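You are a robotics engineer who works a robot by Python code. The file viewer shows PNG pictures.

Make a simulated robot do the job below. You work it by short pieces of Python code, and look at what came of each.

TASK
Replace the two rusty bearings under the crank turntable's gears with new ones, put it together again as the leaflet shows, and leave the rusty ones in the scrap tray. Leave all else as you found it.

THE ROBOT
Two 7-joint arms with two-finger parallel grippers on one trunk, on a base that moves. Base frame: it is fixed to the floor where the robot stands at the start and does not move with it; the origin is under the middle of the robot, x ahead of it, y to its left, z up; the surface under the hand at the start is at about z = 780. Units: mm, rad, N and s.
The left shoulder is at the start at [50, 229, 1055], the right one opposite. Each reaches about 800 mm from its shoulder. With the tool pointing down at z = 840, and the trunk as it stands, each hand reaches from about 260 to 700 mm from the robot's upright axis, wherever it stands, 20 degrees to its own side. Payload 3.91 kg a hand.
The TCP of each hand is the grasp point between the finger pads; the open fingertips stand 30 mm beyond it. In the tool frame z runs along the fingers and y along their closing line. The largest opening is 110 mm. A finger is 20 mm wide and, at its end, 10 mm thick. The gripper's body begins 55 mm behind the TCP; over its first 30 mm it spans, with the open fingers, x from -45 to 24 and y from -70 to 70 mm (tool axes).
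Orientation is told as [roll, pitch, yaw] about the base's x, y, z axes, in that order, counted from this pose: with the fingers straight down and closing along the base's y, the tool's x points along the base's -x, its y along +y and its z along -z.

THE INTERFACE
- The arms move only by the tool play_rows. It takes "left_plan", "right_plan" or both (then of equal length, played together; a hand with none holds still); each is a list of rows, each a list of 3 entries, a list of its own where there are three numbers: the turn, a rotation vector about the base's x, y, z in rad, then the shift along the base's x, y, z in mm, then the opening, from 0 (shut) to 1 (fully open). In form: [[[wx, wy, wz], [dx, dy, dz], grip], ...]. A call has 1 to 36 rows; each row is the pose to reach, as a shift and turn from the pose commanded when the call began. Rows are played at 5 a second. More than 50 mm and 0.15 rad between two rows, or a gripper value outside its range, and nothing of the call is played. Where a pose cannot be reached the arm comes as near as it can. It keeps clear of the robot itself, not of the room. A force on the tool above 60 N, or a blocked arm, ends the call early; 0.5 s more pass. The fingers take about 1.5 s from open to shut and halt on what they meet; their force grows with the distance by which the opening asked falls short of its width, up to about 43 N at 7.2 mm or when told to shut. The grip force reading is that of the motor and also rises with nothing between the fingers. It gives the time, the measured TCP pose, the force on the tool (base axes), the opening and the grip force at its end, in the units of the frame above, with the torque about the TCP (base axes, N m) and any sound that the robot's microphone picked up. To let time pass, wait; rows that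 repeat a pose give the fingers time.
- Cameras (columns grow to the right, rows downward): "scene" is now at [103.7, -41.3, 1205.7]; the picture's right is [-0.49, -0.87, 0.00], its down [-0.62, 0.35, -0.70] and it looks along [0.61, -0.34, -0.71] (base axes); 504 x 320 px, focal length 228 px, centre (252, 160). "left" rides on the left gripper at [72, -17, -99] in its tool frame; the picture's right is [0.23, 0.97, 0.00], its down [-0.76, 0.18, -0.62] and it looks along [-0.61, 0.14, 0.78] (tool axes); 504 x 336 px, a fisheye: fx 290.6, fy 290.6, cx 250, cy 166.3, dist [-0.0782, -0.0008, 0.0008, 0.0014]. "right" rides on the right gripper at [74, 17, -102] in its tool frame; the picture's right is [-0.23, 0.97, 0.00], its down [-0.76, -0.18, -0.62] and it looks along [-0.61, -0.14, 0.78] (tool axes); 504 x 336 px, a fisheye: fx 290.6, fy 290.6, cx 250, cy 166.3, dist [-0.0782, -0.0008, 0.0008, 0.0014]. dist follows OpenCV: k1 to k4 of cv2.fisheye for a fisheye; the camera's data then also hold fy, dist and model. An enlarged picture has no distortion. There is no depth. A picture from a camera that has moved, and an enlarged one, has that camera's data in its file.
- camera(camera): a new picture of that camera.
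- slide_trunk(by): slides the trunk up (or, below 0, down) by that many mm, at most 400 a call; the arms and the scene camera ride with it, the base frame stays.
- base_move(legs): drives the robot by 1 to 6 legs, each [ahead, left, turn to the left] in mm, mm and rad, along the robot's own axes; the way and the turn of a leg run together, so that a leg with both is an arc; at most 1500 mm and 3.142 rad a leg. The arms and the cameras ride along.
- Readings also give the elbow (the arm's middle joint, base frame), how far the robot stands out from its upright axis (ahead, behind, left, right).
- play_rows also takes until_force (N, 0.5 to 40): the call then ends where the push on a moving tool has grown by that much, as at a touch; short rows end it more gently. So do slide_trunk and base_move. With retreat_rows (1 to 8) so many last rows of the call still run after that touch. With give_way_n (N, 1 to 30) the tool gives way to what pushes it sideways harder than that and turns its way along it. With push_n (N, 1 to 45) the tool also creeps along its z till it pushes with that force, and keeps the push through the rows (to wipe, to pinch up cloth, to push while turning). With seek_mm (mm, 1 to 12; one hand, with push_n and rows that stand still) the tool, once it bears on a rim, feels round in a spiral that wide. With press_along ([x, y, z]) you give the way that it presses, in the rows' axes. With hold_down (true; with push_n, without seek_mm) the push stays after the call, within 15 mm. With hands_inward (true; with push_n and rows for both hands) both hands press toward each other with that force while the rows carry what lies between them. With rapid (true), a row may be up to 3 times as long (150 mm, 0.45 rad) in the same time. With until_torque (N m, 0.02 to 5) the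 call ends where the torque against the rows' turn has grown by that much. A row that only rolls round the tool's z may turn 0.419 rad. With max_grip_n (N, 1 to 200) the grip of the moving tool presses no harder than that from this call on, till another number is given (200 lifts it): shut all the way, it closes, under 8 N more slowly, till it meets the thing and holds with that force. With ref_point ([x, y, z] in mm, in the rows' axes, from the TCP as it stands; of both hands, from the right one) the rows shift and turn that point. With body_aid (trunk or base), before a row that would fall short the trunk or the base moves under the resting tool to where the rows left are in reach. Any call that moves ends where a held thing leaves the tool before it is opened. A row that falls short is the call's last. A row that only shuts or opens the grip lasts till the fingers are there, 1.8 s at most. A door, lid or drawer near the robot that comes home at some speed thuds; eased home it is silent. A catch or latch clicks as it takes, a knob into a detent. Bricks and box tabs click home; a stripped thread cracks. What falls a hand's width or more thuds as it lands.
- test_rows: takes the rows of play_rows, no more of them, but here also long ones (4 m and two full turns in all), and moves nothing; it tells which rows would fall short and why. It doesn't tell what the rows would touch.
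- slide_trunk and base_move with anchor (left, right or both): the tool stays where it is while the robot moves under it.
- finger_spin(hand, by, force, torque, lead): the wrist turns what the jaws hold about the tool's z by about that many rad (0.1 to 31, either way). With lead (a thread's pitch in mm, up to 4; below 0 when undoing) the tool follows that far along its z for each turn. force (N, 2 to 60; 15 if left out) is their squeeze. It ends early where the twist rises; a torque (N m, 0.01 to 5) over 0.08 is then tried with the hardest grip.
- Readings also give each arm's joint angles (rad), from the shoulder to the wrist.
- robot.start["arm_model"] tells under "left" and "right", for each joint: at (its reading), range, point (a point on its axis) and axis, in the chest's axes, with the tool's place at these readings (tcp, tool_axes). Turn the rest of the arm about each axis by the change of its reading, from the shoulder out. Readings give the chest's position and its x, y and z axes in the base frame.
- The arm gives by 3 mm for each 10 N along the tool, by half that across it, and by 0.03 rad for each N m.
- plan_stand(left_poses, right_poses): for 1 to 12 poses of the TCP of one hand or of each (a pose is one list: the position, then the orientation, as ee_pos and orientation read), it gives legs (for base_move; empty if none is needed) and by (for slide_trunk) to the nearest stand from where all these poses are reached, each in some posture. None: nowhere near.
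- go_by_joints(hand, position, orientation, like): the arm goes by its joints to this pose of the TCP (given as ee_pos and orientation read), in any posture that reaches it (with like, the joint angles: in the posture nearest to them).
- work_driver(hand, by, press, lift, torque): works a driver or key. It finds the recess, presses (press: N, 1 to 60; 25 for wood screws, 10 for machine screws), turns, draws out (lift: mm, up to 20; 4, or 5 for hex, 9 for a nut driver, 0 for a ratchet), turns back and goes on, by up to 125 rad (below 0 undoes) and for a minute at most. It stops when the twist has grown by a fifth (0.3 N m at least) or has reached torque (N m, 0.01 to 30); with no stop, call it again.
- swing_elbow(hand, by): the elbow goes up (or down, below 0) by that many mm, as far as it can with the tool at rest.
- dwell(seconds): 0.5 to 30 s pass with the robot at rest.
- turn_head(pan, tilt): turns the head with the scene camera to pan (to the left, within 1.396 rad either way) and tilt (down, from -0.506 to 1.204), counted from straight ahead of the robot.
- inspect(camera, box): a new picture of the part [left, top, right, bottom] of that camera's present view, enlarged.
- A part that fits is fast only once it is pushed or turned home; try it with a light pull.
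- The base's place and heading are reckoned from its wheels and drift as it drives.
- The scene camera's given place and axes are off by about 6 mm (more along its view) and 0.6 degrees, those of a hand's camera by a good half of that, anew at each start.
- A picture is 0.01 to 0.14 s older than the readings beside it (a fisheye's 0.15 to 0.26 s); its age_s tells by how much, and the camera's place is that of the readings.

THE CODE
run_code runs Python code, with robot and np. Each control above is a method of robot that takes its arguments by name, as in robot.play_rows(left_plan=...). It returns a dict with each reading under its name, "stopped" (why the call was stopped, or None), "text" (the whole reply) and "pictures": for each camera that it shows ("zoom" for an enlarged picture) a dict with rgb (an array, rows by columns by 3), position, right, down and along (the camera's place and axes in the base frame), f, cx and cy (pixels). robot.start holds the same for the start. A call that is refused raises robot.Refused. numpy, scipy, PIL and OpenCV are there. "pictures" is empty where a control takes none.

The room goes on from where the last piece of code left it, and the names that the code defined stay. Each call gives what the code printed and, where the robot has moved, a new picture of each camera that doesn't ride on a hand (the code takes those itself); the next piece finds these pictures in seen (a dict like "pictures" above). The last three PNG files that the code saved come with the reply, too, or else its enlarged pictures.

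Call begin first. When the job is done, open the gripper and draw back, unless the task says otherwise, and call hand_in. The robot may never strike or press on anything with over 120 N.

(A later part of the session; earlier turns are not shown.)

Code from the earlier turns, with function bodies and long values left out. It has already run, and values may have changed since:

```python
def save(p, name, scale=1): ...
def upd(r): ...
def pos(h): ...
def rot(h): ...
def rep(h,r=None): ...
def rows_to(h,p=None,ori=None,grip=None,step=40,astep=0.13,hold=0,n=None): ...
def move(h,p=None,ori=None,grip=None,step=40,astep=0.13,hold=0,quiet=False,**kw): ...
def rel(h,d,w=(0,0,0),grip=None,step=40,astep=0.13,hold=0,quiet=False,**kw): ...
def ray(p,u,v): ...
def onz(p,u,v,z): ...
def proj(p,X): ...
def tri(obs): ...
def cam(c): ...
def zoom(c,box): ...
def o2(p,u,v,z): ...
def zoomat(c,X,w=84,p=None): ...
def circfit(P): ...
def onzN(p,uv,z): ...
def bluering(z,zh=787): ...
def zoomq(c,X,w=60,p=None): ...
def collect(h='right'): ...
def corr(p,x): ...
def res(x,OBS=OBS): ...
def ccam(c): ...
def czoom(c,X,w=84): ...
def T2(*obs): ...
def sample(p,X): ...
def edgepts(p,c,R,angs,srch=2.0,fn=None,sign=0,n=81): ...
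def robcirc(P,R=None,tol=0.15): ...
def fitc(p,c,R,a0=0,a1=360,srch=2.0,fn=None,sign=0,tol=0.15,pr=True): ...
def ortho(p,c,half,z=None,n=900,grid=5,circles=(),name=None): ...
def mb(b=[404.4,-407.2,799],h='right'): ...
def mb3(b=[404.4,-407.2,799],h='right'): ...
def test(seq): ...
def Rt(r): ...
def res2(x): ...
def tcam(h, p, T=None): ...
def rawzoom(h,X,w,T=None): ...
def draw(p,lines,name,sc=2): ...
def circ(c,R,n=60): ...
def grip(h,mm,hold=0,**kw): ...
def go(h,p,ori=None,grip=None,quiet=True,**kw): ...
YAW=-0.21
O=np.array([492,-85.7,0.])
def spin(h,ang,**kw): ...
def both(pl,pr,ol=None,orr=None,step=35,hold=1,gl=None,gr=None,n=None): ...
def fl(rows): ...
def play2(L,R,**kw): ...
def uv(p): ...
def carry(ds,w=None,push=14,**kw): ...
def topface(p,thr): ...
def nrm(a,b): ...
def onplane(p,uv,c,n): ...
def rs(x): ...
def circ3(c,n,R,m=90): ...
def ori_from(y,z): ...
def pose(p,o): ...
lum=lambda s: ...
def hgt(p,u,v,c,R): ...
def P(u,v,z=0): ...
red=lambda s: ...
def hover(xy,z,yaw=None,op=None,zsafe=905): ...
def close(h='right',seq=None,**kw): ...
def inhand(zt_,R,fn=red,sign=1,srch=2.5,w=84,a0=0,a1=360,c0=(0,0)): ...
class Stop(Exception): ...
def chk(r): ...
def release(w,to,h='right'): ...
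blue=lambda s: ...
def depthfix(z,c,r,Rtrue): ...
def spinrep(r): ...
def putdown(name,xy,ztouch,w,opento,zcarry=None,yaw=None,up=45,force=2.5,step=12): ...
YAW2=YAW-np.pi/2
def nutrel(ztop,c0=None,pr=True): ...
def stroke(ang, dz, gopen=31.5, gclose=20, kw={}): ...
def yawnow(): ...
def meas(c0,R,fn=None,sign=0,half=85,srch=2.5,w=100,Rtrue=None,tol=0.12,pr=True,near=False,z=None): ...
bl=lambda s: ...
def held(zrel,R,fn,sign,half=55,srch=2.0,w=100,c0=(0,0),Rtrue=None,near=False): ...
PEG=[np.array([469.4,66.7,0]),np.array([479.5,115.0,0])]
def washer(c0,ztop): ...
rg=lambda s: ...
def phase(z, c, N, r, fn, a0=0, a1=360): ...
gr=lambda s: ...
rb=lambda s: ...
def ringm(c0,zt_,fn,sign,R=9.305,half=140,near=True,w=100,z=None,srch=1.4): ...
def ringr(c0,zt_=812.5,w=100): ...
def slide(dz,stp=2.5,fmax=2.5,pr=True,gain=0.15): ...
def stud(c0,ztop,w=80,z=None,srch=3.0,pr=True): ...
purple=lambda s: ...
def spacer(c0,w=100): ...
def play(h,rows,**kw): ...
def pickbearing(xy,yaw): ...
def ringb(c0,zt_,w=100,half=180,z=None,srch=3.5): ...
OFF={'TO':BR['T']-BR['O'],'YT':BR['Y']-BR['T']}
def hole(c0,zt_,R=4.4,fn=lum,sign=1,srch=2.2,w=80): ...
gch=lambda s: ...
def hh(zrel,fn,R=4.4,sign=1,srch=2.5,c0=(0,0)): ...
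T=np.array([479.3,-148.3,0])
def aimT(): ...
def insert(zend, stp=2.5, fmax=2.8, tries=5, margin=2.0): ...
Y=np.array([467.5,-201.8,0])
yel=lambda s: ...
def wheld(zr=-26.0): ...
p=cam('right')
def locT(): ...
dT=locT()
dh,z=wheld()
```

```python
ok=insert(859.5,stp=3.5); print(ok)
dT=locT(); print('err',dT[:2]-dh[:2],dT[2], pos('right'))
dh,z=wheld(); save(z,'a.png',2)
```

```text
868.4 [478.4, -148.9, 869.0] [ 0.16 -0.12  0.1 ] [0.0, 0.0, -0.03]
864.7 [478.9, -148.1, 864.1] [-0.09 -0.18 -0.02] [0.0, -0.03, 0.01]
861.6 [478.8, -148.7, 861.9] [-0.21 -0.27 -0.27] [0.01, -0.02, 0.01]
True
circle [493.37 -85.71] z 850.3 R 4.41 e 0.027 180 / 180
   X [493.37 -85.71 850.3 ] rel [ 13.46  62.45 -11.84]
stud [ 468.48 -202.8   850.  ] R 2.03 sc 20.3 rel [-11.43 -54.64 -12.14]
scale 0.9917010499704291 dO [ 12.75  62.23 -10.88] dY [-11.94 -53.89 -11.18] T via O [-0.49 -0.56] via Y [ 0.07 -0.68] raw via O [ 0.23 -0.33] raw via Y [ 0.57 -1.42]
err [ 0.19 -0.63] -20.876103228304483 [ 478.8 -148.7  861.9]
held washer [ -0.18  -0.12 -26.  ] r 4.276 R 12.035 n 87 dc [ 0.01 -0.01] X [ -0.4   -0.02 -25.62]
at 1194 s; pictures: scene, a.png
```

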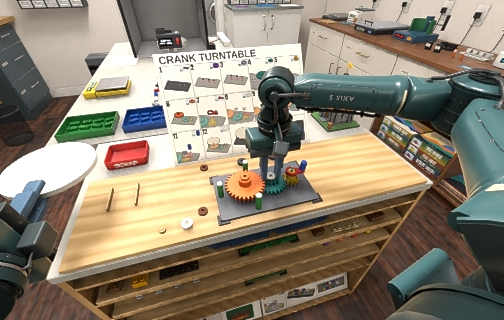

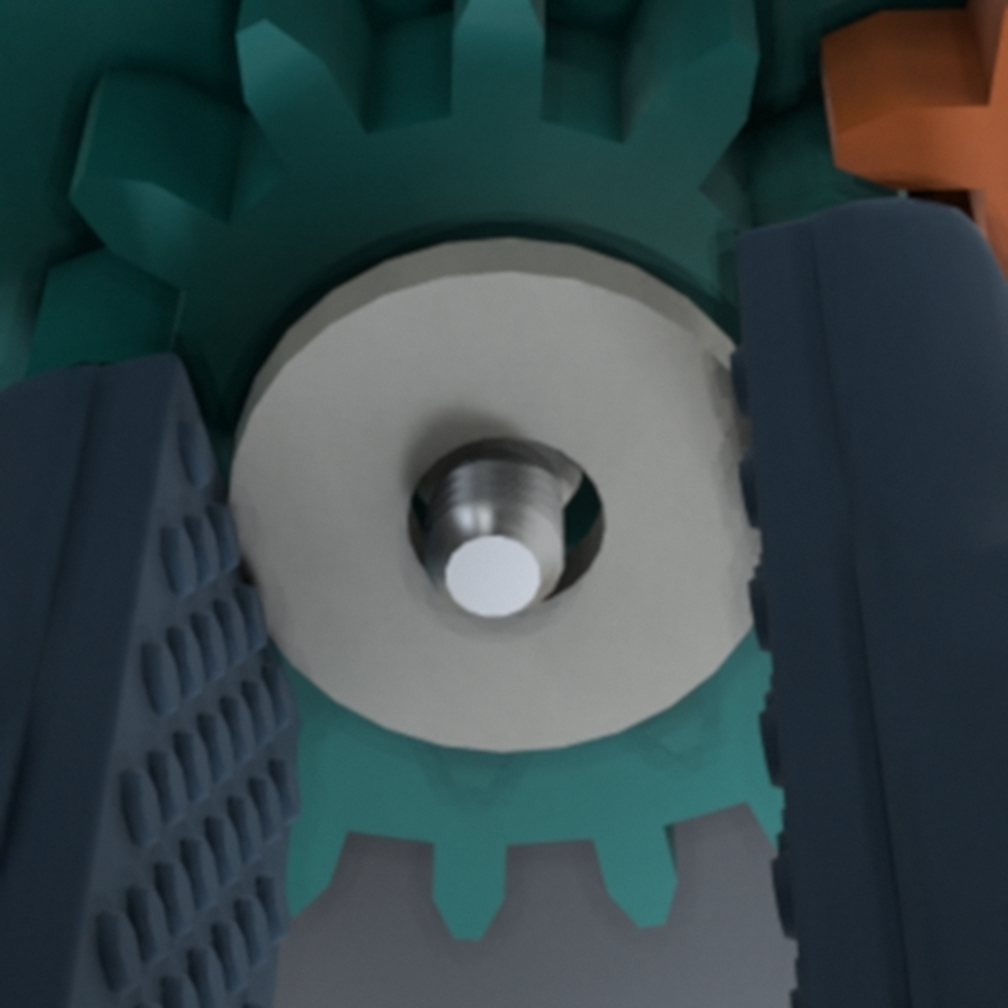

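```python
rel('right',(0.1,-0.6,0),hold=2)
r=rel('right',(0,0,-8),step=0.6,until_force=4)
dT=locT(); print('err',dT[:2]-dh[:2],dT[2], pos('right'))
dh,z=wheld(); save(z,'a.png',2)
```

```text
right t 1194.5 pos [478.9, -148.6, 862.0] ori [0.003, 0.001, -0.206] F [0.2, -0.3, 0.1] T [-0.02, -0.01, 0.02] open 22.6 gf 43.1 stop None
right t 1197.0 pos [479.8, -148.8, 859.7] ori [0.003, 0.003, -0.206] F [-0.2, 0.2, -1.0] T [-0.01, 0.0, -0.03] open 22.6 gf 42.5 stop stopped in row 10 (right hand): the force on the tool changed by as much as was asked; the commanded pose now lies on the row's line, as far along as the tool got
circle [494.15 -85.09] z 850.3 R 4.43 e 0.023 180 / 180
   X [494.15 -85.09 850.3 ] rel [14.1  63.02 -9.24]
stud [ 469.05 -202.71  850.  ] R 2.04 sc 19.8 rel [-11.   -54.6   -9.54]
scale 0.987098526631966 dO [12.98 62.66 -7.77] dY [-11.8  -53.44  -8.07] T via O [-0.26 -0.12] via Y [ 0.21 -0.22] raw via O [0.86 0.24] raw via Y [ 1.   -1.38]
err [ 0.37 -0.15] -17.76833282290708 [ 479.8 -148.8  859.7]
held washer [ -0.2  -0.1 -26. ] r 4.264 R 12.031 n 86 dc [ 0.02 -0.03] X [ -0.38  -0.01 -25.66]
at 1197 s; pictures: scene, a.png
```

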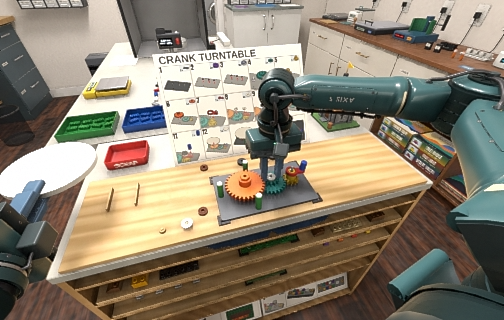

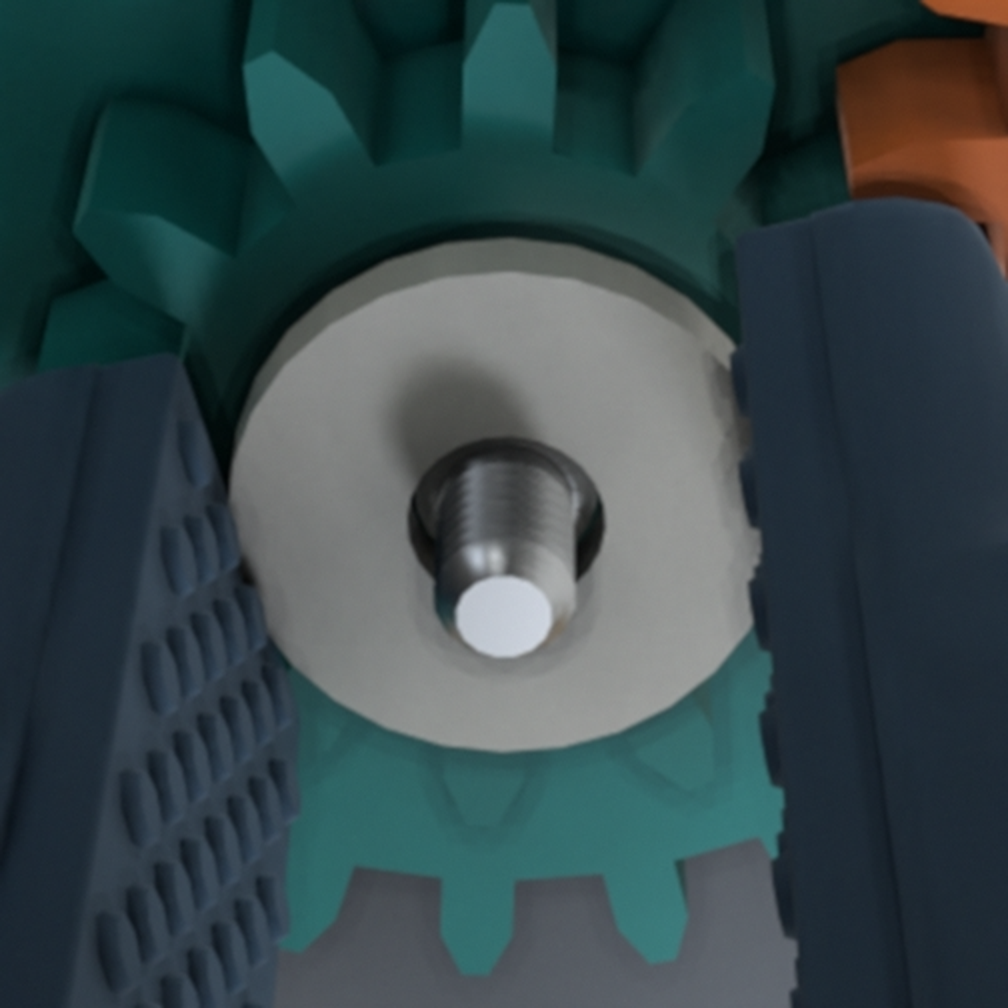

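```python
for k in range(2):
    r=rel('right',(0.1,0,-1.0),step=0.5,hold=3); print(r['right_mean force'])
dT=locT(); print('err',dT[:2]-dh[:2],dT[2], pos('right'))
dh,z=wheld(); save(z,'a.png',2)
z=zoomat('scene',np.r_[T[:2],830],84); save(z,'c.png',2)
```

```text
right t 1198.3 pos [479.9, -148.8, 859.7] ori [0.002, 0.003, -0.206] F [-2.0, 0.5, 0.7] T [0.03, 0.1, 0.01] open 22.6 gf 42.7 stop None
[-2.4, 1.18, 0.36]
right t 1199.6 pos [478.1, -148.4, 857.7] ori [0.004, 0.003, -0.206] F [-1.9, 0.8, 1.7] T [0.03, 0.08, -0.01] open 22.6 gf 43.3 stop None
[-2.32, 1.35, 0.78]
circle [493.24 -84.96] z 850.3 R 4.42 e 0.026 180 / 180
   X [493.24 -84.96 850.3 ] rel [13.52 63.   -7.69]
stud [ 468.29 -202.15  850.  ] R 2.02 sc 20.4 rel [-11.43 -54.19  -7.99]
scale 0.9908370864186067 dO [12.73 62.74 -6.66] dY [-11.99 -53.37  -6.96] T via O [-0.51 -0.04] via Y [ 0.01 -0.16] raw via O [0.28 0.21] raw via Y [ 0.57 -0.97]
err [ 0.14 -0.09] -16.65544565299761 [ 478.1 -148.4  857.7]
held washer [ -0.19  -0.08 -26.  ] r 4.271 R 12.030 n 86 dc [ 0.02 -0.02] X [ -0.37   0.01 -25.68]
at 1200 s; pictures: scene, a.png, c.png
```

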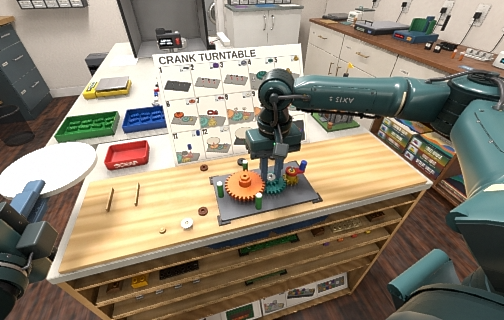

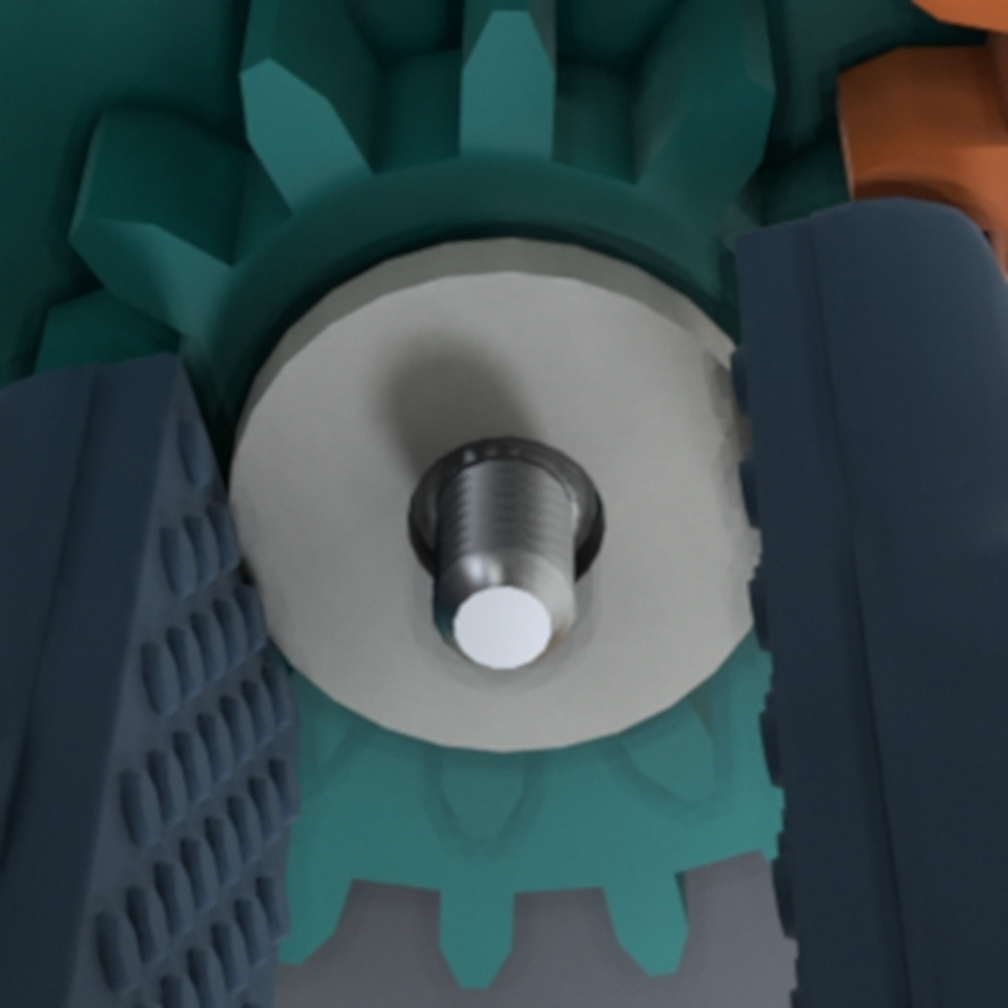

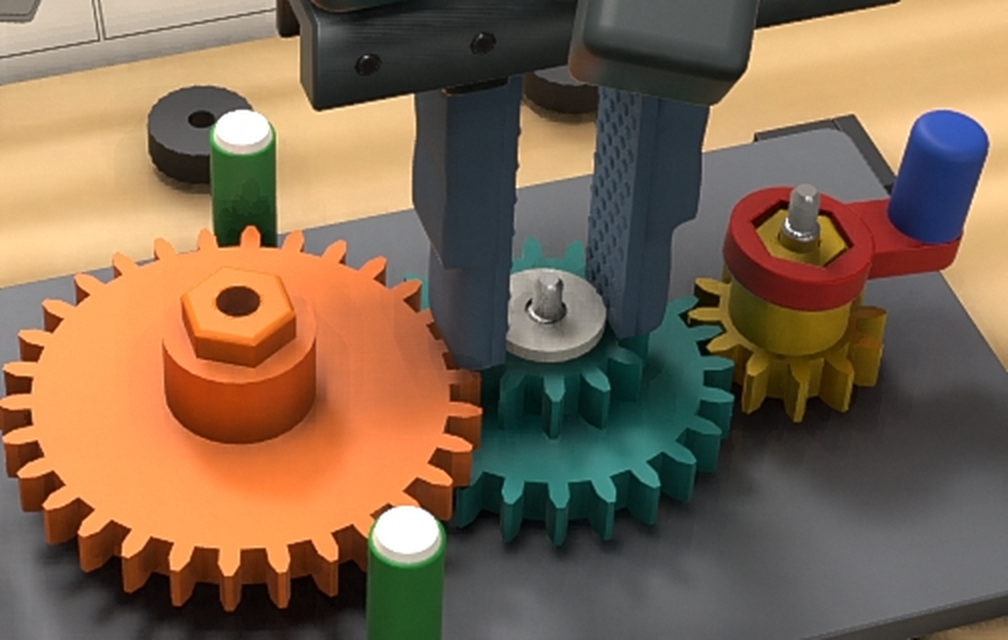

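```python
r=rel('right',(-0.4,0.2,0),hold=3); print(r['right_mean force'])
r=play('right',[[(0,0,0),(0,0,0),m/110] for m in (19,22,26,30,30)]); rep('right')
rel('right',(0,0,25),step=5,hold=2,grip=36/110)
d,z=washer(np.r_[T[:2]+[0.5,-0.3],0],830.3); save(z,'a.png',2)
ds,zs=stud(T,840.3)
z=zoomat('scene',np.r_[T[:2],830],84); save(z,'c.png',2)
```

```text
right t 1200.5 pos [478.1, -148.4, 857.6] ori [0.002, 0.003, -0.206] F [-2.3, 1.5, 1.6] T [0.01, 0.05, 0.02] open 22.6 gf 42.9 stop None
[-2.32, 1.35, 0.82]
right t 1201.9 pos [478.5, -148.5, 857.2] ori [0.001, 0.0, -0.212] F [0.1, -0.7, 0.3] T [0.01, 0.0, 0.02] open 30.0 gf 0.1 stop None
right t 1203.6 pos [479.8, -148.0, 883.2] ori [0.001, 0.0, -0.212] F [0.4, 0.8, 0.6] T [0.0, 0.01, 0.03] open 36.1 gf 0.1 stop None
washer [ 480.12 -148.23  830.3 ] R 11.99 n 60 rel [ -0.87  -0.33 -52.53]
stud [ 479.99 -148.22  840.3 ] R 2.01 sc 8.1 rel [ -1.    -0.32 -42.53]
at 1204 s; pictures: scene, a.png, c.png
```

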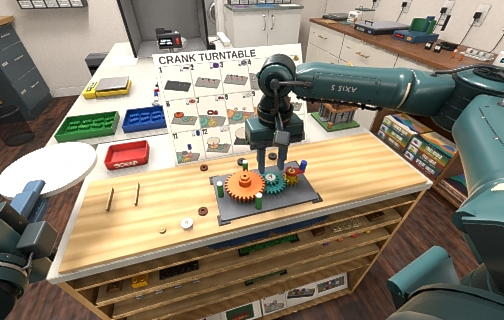

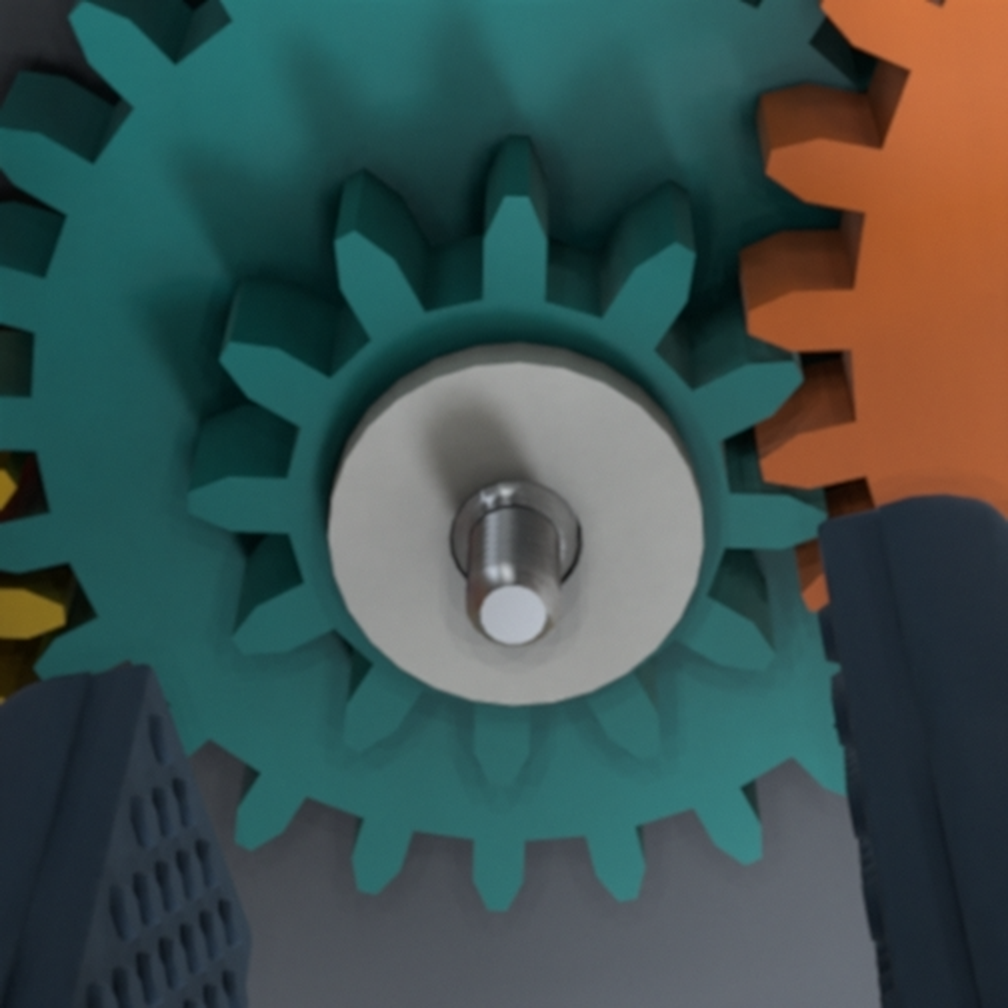

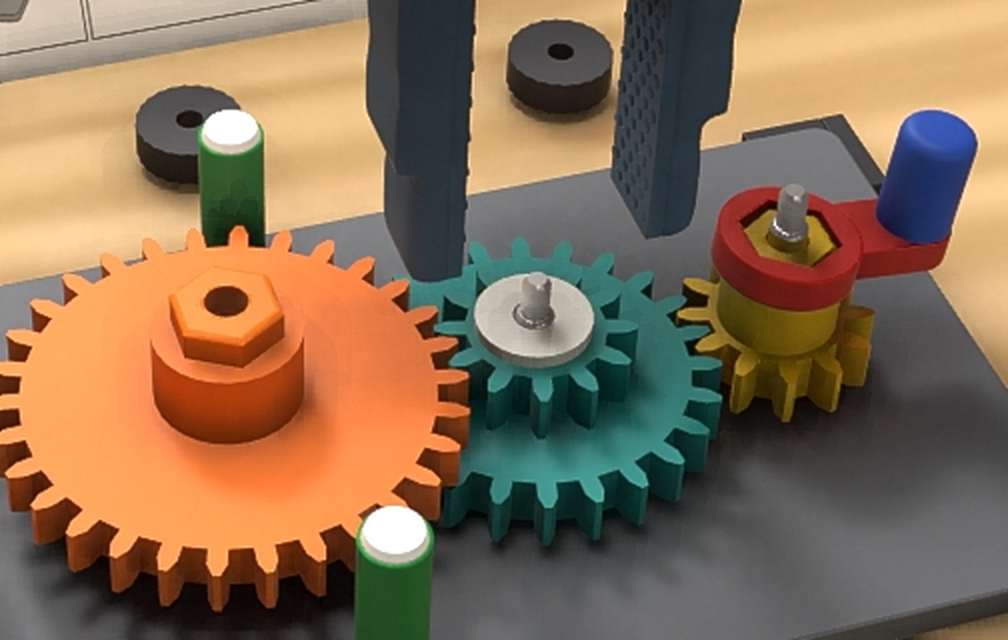

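```python
hover(PEG[0]+np.array([0,1,0])[:len(PEG[0])],862,YAW,op=34)
d,z=washer(PEG[0],803.2)
rel('right',(d[0]+0.3,d[1],-25),step=8,hold=2)
def wfree(c0,zt=803.2):
    z=rawzoom('right',np.r_[c0[:2],zt],80)
    c,r_=fitc(z,np.r_[c0[:2],zt],4.25,srch=2.5,fn=lum,sign=1,pr=False,tol=0.1)
    yw=np.degrees(yawnow())
    Pn=edgepts(z,c,12,np.radians(yw+np.r_[np.arange(-55,55,2.),np.arange(125,235,2.)]),1.0,fn=lambda s:s.min(1),sign=-1)
    cc,R_,e,inl=robcirc(Pn,12,0.1)
    X=depthfix(z,c,R_,12.0)-z['tcp']; print('washer',c,'r %.3f R %.3f n %d'%(r_,R_,inl.sum()),'dc',cc-c[:2],'rel',X,'raw',c-z['tcp'])
    z['c']=c
    return X,z
d,z=wfree(z['c']); save(z,'a.png',2)
```

```text
right t 1208.6 pos [467.8, 64.9, 863.2] ori [-0.004, 0.002, -0.207] F [0.3, 0.4, 0.5] T [-0.01, -0.01, -0.03] open 34.3 gf 0.1 stop None
washer [467.7  65.4 803.2] R 12.42 n 60 rel [ -1.61  -0.25 -59.99]
right t 1209.9 pos [468.7, 65.6, 837.7] ori [-0.004, 0.002, -0.207] F [-0.1, 0.8, -0.5] T [-0.01, -0.01, -0.02] open 34.3 gf 0.1 stop None
washer [469.52  65.79 803.2 ] r 4.270 R 12.058 n 98 dc [ 0.   -0.01] rel [ -0.2    0.32 -34.58] raw [  0.15   0.15 -35.24]
at 1210 s; pictures: scene, a.png
```

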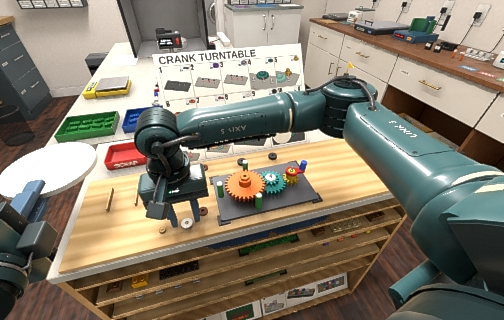

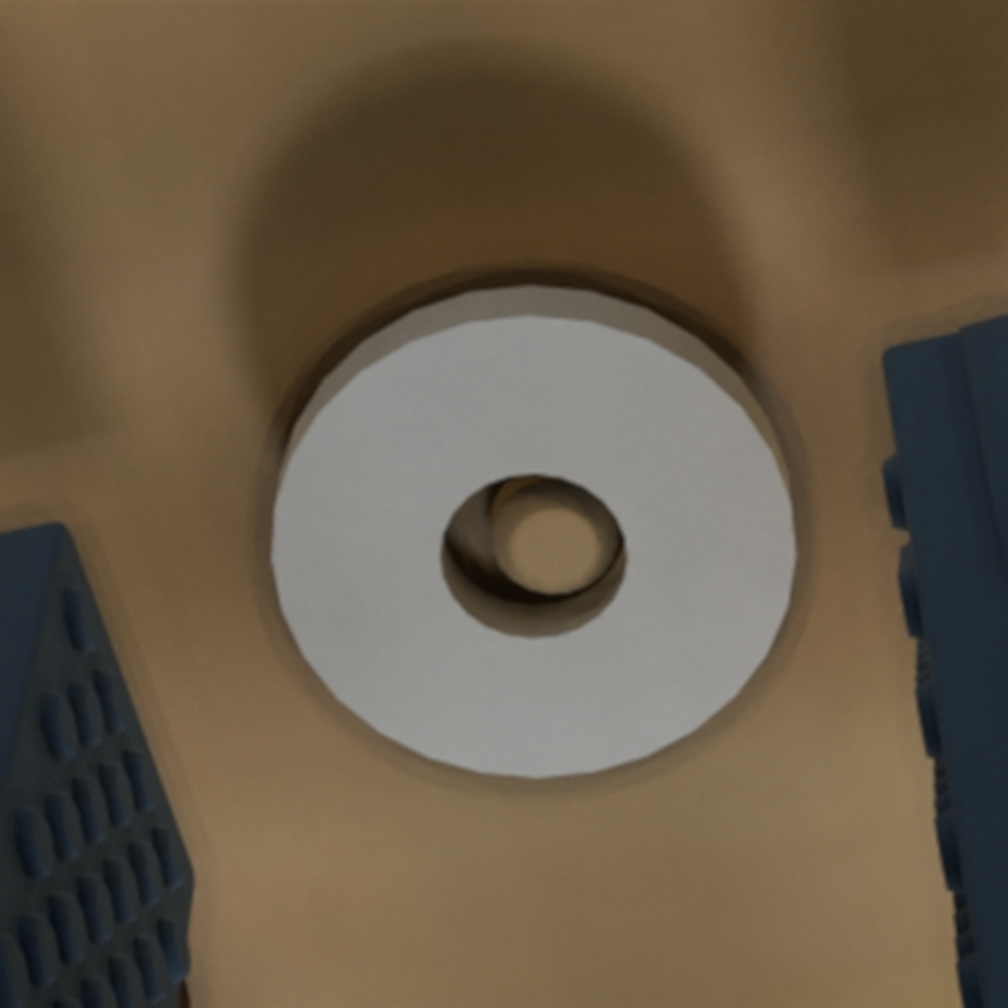

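```python
rel('right',(0.1,0.3,-8.3),step=3,hold=2)
d,z=wfree(z['c'])
if abs(d[2]+26.2)<1.2 and np.linalg.norm(d[:2])<1.5:
    close('right',seq=[29,27,25,23])
    rel('right',(0,0,12),step=2.5,hold=2)
    dh,z=wheld()
save(z,'a.png',2)
```

```text
right t 1211.0 pos [468.5, 68.1, 828.9] ori [-0.004, 0.002, -0.207] F [0.1, 0.2, 0.9] T [-0.04, 0.0, -0.02] open 34.3 gf 0.0 stop None
washer [469.12  66.31 803.2 ] r 4.268 R 12.040 n 100 dc [-0.   -0.01] rel [ -0.09  -1.6  -25.46] raw [  0.15  -1.73 -25.89]
at 1211 s; pictures: scene, a.png
```

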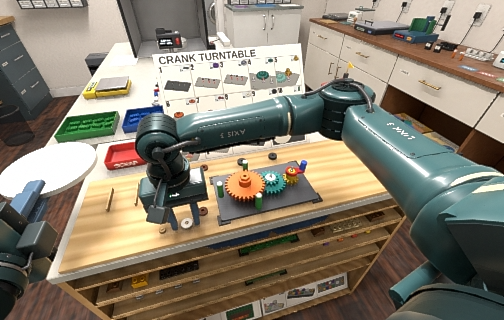

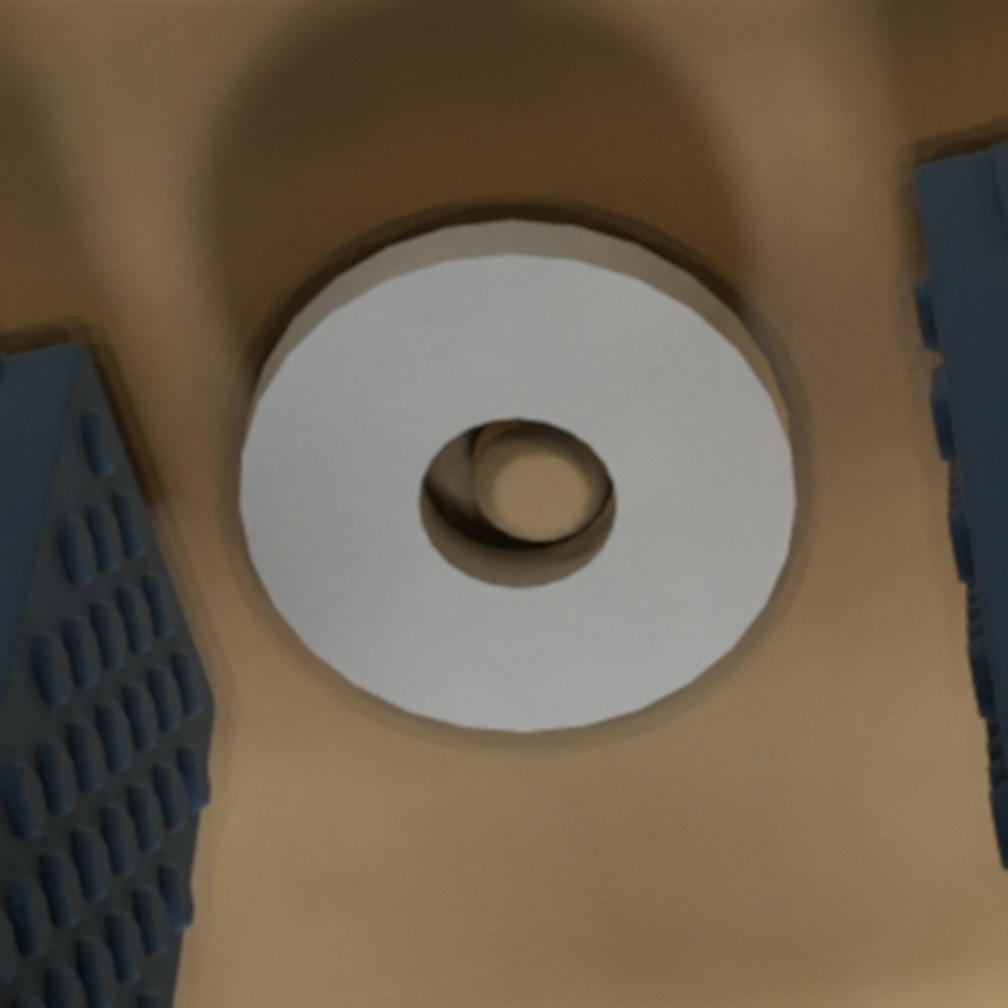

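```python
rel('right',(0.0,-1.0,0.6),hold=2)
d,z=wfree(z['c'])
if abs(d[2]+26.2)<1.2 and np.linalg.norm(d[:2])<1.7:
    close('right',seq=[29,27,25,23])
    rel('right',(0,0,12),step=2.5,hold=2)
    dh,z=wheld()
save(z,'a.png',2)
```

```text
right t 1211.7 pos [468.7, 64.8, 830.0] ori [-0.004, 0.002, -0.207] F [-0.7, 0.2, 0.1] T [0.0, 0.0, 0.0] open 34.3 gf 0.1 stop None
washer [469.27  65.48 803.2 ] r 4.263 R 12.026 n 100 dc [ 0.   -0.01] rel [ -0.46  -0.44 -26.56] raw [ -0.3   -0.52 -26.84]
right t 1213.9 pos [468.6, 64.4, 830.0] ori [-0.004, 0.002, -0.207] F [0.3, 0.1, 0.3] T [-0.02, 0.02, 0.02] open 22.5 gf 43.0 stop None
   mean [0.02, -0.11, 0.02]
right t 1215.4 pos [468.3, 64.7, 842.0] ori [-0.004, 0.002, -0.207] F [-0.6, -0.9, 0.0] T [0.01, -0.03, -0.01] open 22.5 gf 42.7 stop None
held washer [ -0.72   0.11 -26.  ] r 4.249 R 11.951 n 87 dc [0.02 0.01] X [ -0.43  -0.03 -26.54]
at 1215 s; pictures: scene, a.png
```

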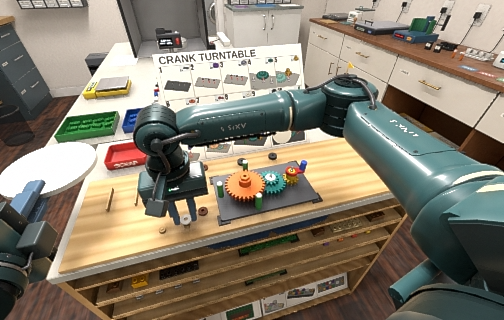

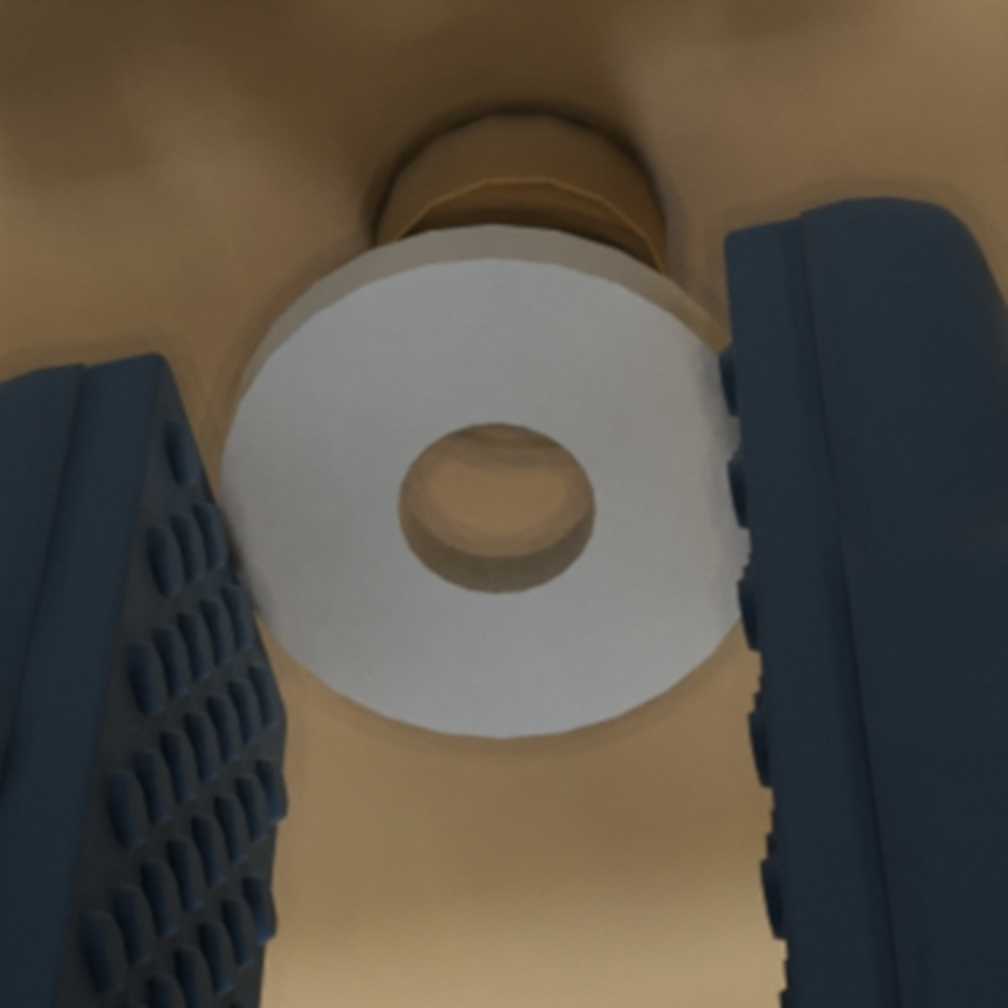

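```python
rel('right',(0,0,70),step=10,quiet=True)
move('right',[Y[0],Y[1],912],[0,0,YAW2],step=20,astep=0.1,quiet=True)
go('right',[Y[0],Y[1],907],[0,0,YAW2])
dh,z=wheld(); save(z,'a.png',2)
p=cam('right'); save(p,'b.png',2)
dT,zT=stud(T,840.3); dY,zY=stud(Y,850.0); dO,zO=hole(O,850.3)
print(dT+OFF['YT'],dY,dO+OFF['TO']+OFF['YT'],dh)
```

```text
held washer [  0.6    1.51 -26.  ] r 3.384 R 12.500 n 56 dc [0.01 0.06] X [  2.02   4.34 -20.79]
stud [ 478.88 -147.76  840.3 ] R 2.02 sc 10.1 rel [ 11.11  53.25 -67.24]
stud [ 466.27 -204.71  850.  ] R 2.11 sc -4.1 rel [ -1.5   -3.7  -57.54]
Traceback (most recent call last):
  File "code106", line 4, in hole
    return meas(np.r_[c0[:2],zt_],R,fn,sign,half=180,srch=srch,w=w,tol=0.1)
  File "code74", line 6, in meas
    c,r_=fitc(z,np.array(c0,float),R,yw-half,yw+half,srch=srch,fn=fn,sign=sign,tol=tol,pr=False)
         ~~~~^^^^^^^^^^^^^^^^^^^^^^^^^^^^^^^^^^^^^^^^^^^^^^^^^^^^^^^^^^^^^^^^^^^^^^^^^^^^^^^^^^^
  File "code17", line 37, in fitc
    cc,r,e,inl=robcirc(P,R,tol)
               ~~~~~~~^^^^^^^^^
  File "code17", line 28, in robcirc
    I=rng.choice(len(P),3,replace=False)
ValueError: a must be a positive integer unless no samples are taken
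at 1222 s; pictures: scene, a.png, b.png
```

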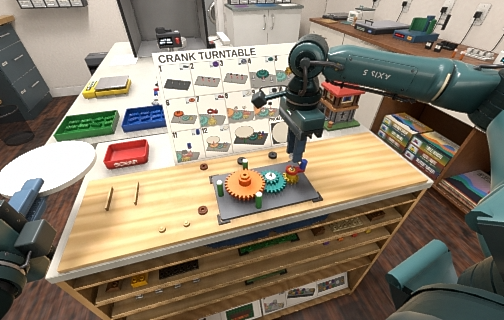

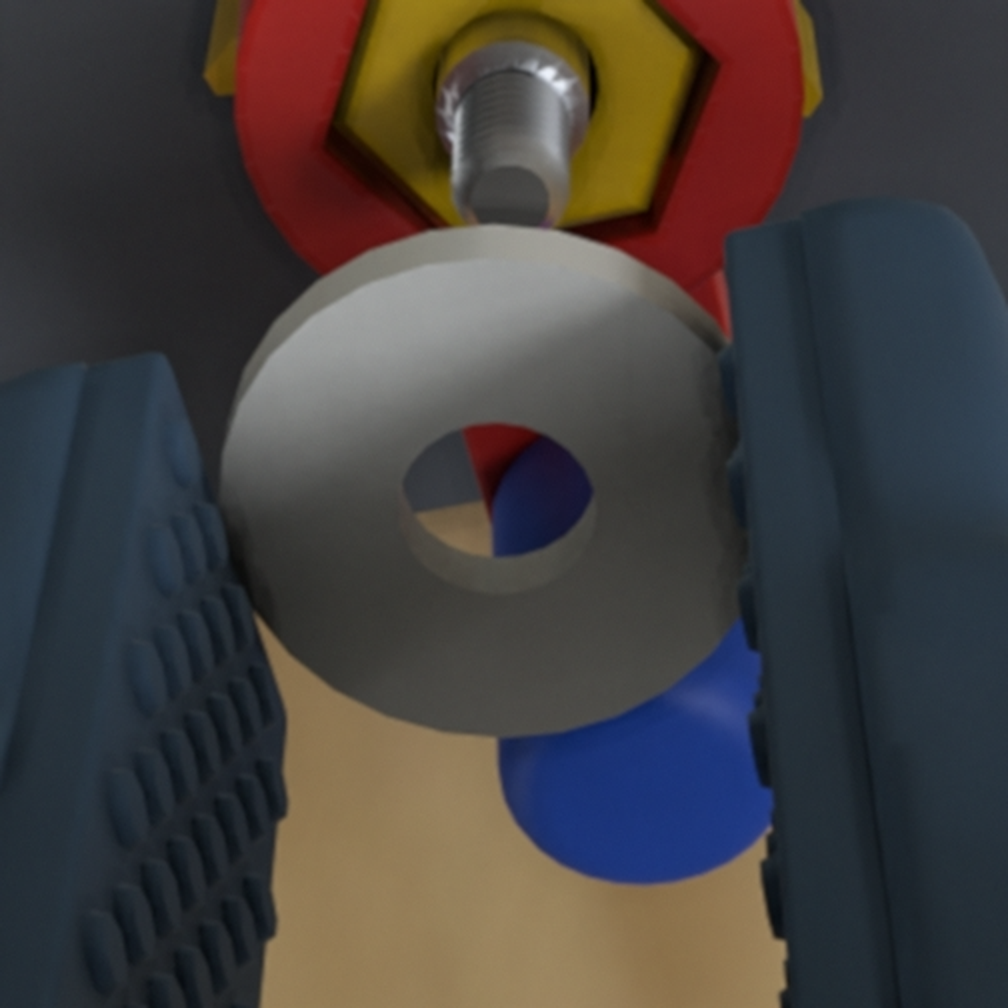

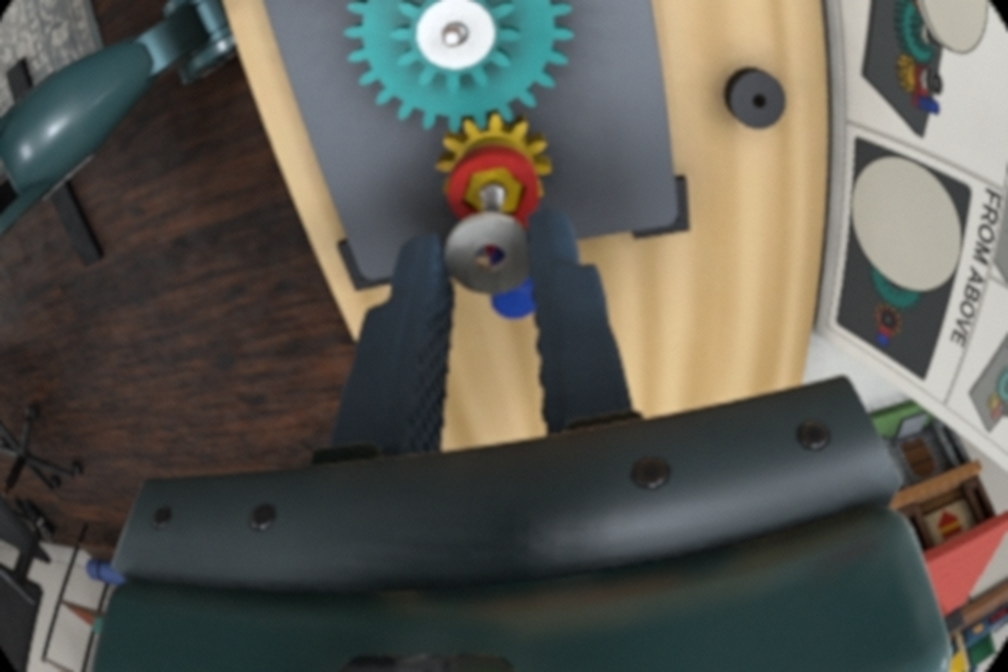

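```python
dh=np.array([-0.03,0.43,-26.54])
rel('right',(-0.8,-0.4,-25),step=5,hold=2)
dT,zT=stud(T,840.3); print('err',dT+OFF['YT']-dh)
z=rawzoom('right',np.array([0,0,-26.]),80,T=np.zeros(3)); save(z,'a.png',2)
```

```text
right t 1223.9 pos [466.6, -201.2, 881.2] ori [-0.007, 0.004, -1.776] F [-0.8, -0.6, -0.2] T [-0.03, 0.0, 0.01] open 22.5 gf 43.2 stop None
stud [ 477.97 -147.98  840.3 ] R 2.01 sc 6.0 rel [ 11.34  53.88 -41.44]
err [ -0.63   0.24 -14.07]
at 1224 s; pictures: scene, a.png
```

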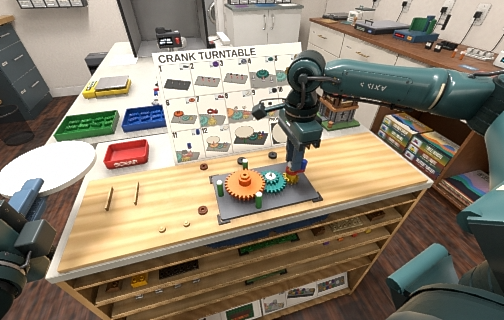

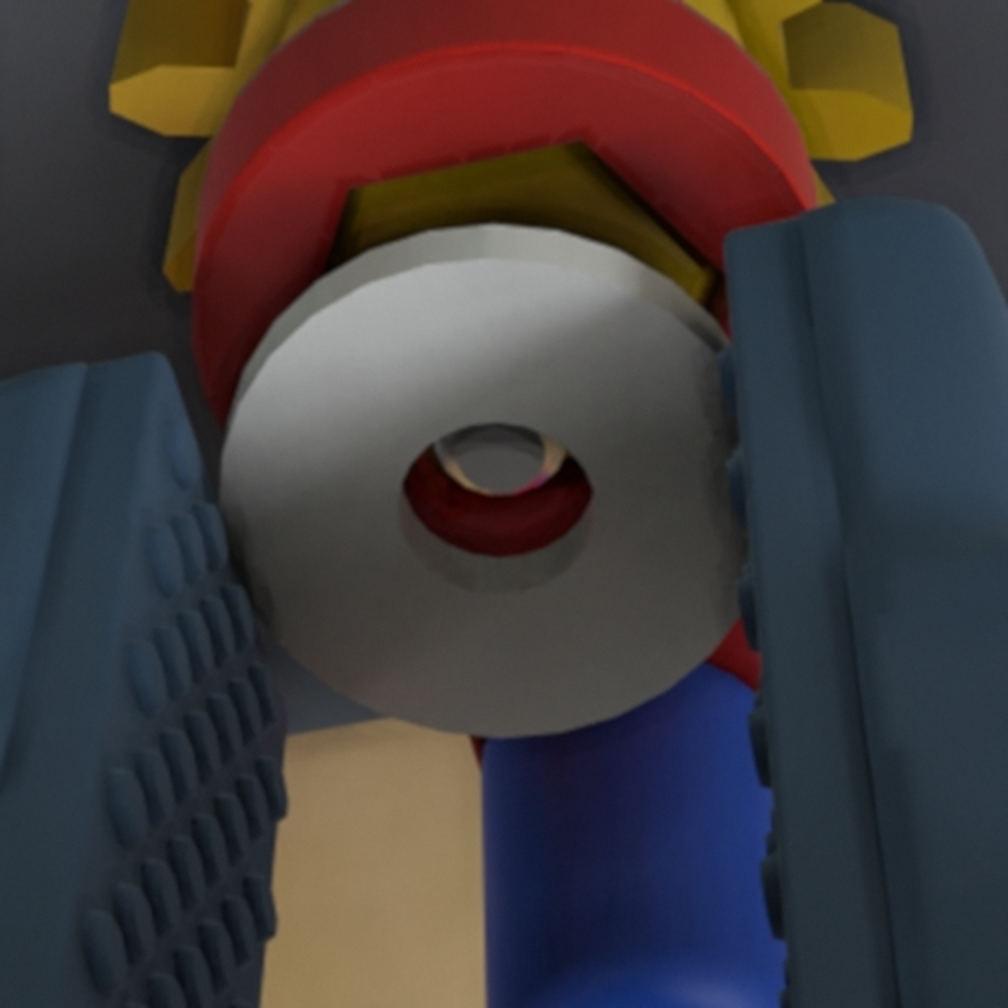

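```python
ok=insert(870.0,stp=3.3); print(ok)
dT,zT=stud(T,840.3); print('err',dT+OFF['YT']-dh)
dY,zY=stud(Y,850.0); print('errY',dY-dh)
z=rawzoom('right',np.array([0,0,-26.]),80,T=np.zeros(3)); save(z,'a.png',2)
```

```text
878.1 [467.5, -203.1, 878.7] [-0.07 -0.23 -0.26] [0.02, 0.03, -0.03]
875.2 [467.7, -202.4, 876.0] [ 0.08 -0.1   0.04] [0.02, 0.03, 0.02]
872.2 [466.1, -202.7, 872.6] [ 0.17  0.28 -0.45] [0.02, -0.01, 0.0]
True
stud [ 478.23 -148.37  840.3 ] R 2.02 sc 7.9 rel [ 11.75  53.99 -32.24]
err [-0.22  0.34 -4.87]
stud [ 466.62 -202.43  850.  ] R 2.02 sc 16.2 rel [  0.14  -0.07 -22.54]
errY [ 0.17 -0.5   4.  ]
at 1228 s; pictures: scene, a.png
```

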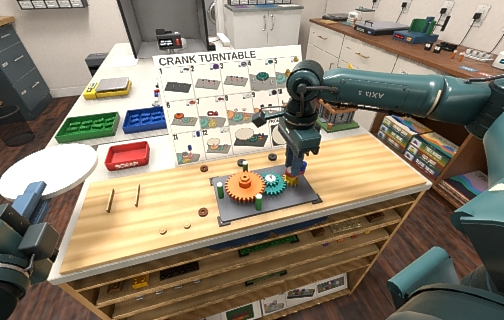

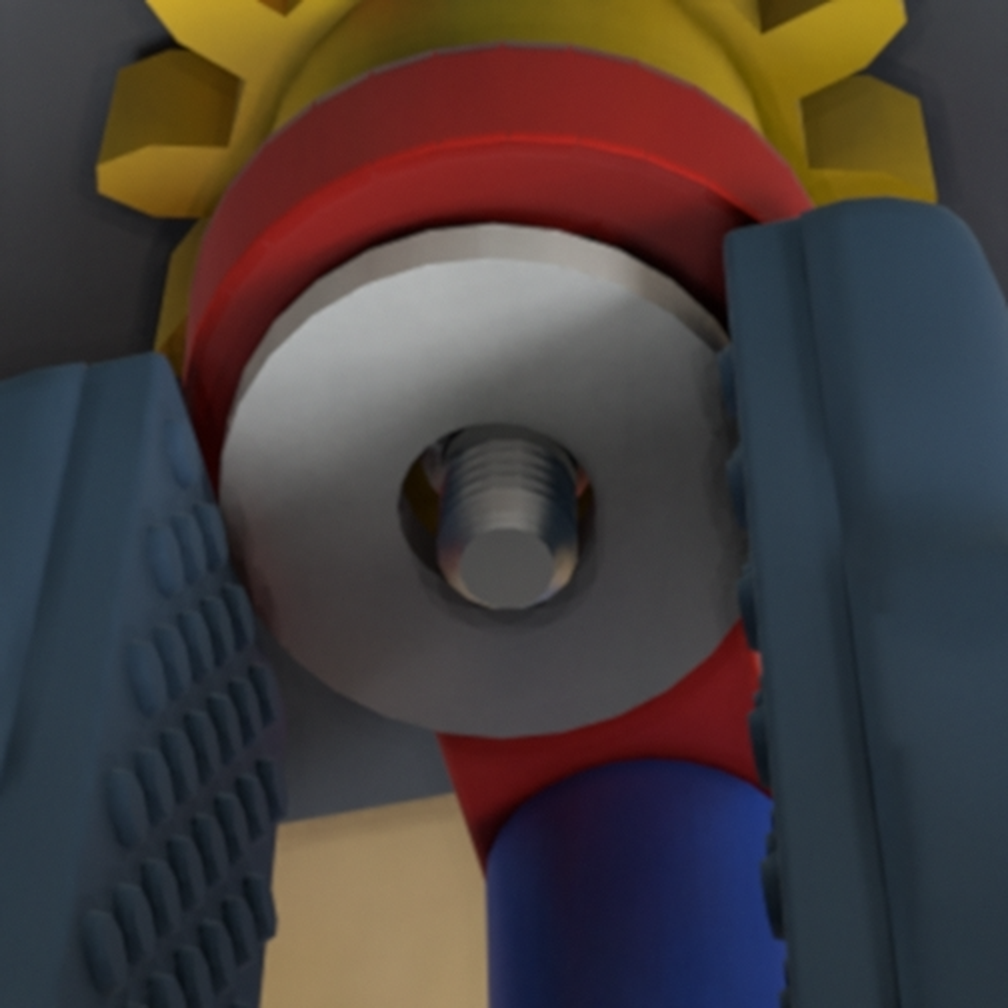

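```python
rel('right',(0.4,0.0,0),hold=2)
ok=insert(865.8,stp=1.2); print(ok)
dT,zT=stud(T,840.3); print('err',dT+OFF['YT']-dh)
dY,zY=stud(Y,850.0); print('errY',dY-dh)
z=rawzoom('right',np.array([0,0,-26.]),80,T=np.zeros(3)); save(z,'a.png',2)
```

```text
right t 1229.1 pos [466.1, -202.6, 872.6] ori [-0.007, 0.004, -1.776] F [-0.1, 0.5, 0.4] T [-0.02, 0.0, 0.01] open 22.5 gf 43.1 stop None
871.5 [466.9, -204.3, 871.6] [ 0.03 -0.11 -0.01] [0.02, 0.0, -0.02]
870.2 [466.5, -202.7, 870.2] [0.36 0.27 0.46] [-0.02, 0.0, 0.02]
869.0 [466.3, -202.2, 869.1] [-0.17  0.04  0.28] [-0.02, -0.01, -0.03]
867.7 [467.2, -201.4, 867.4] [ 0.    0.22 -0.03] [-0.01, 0.01, -0.02]
True
stud [ 479.01 -148.82  840.3 ] R 2.00 sc 5.8 rel [ 11.49  53.89 -26.69]
err [-0.49  0.24  0.68]
stud [ 467.49 -202.51  850.  ] R 1.99 sc 18.0 rel [ -0.04   0.2  -16.99]
errY [-0.01 -0.23  9.55]
at 1234 s; pictures: scene, a.png
```

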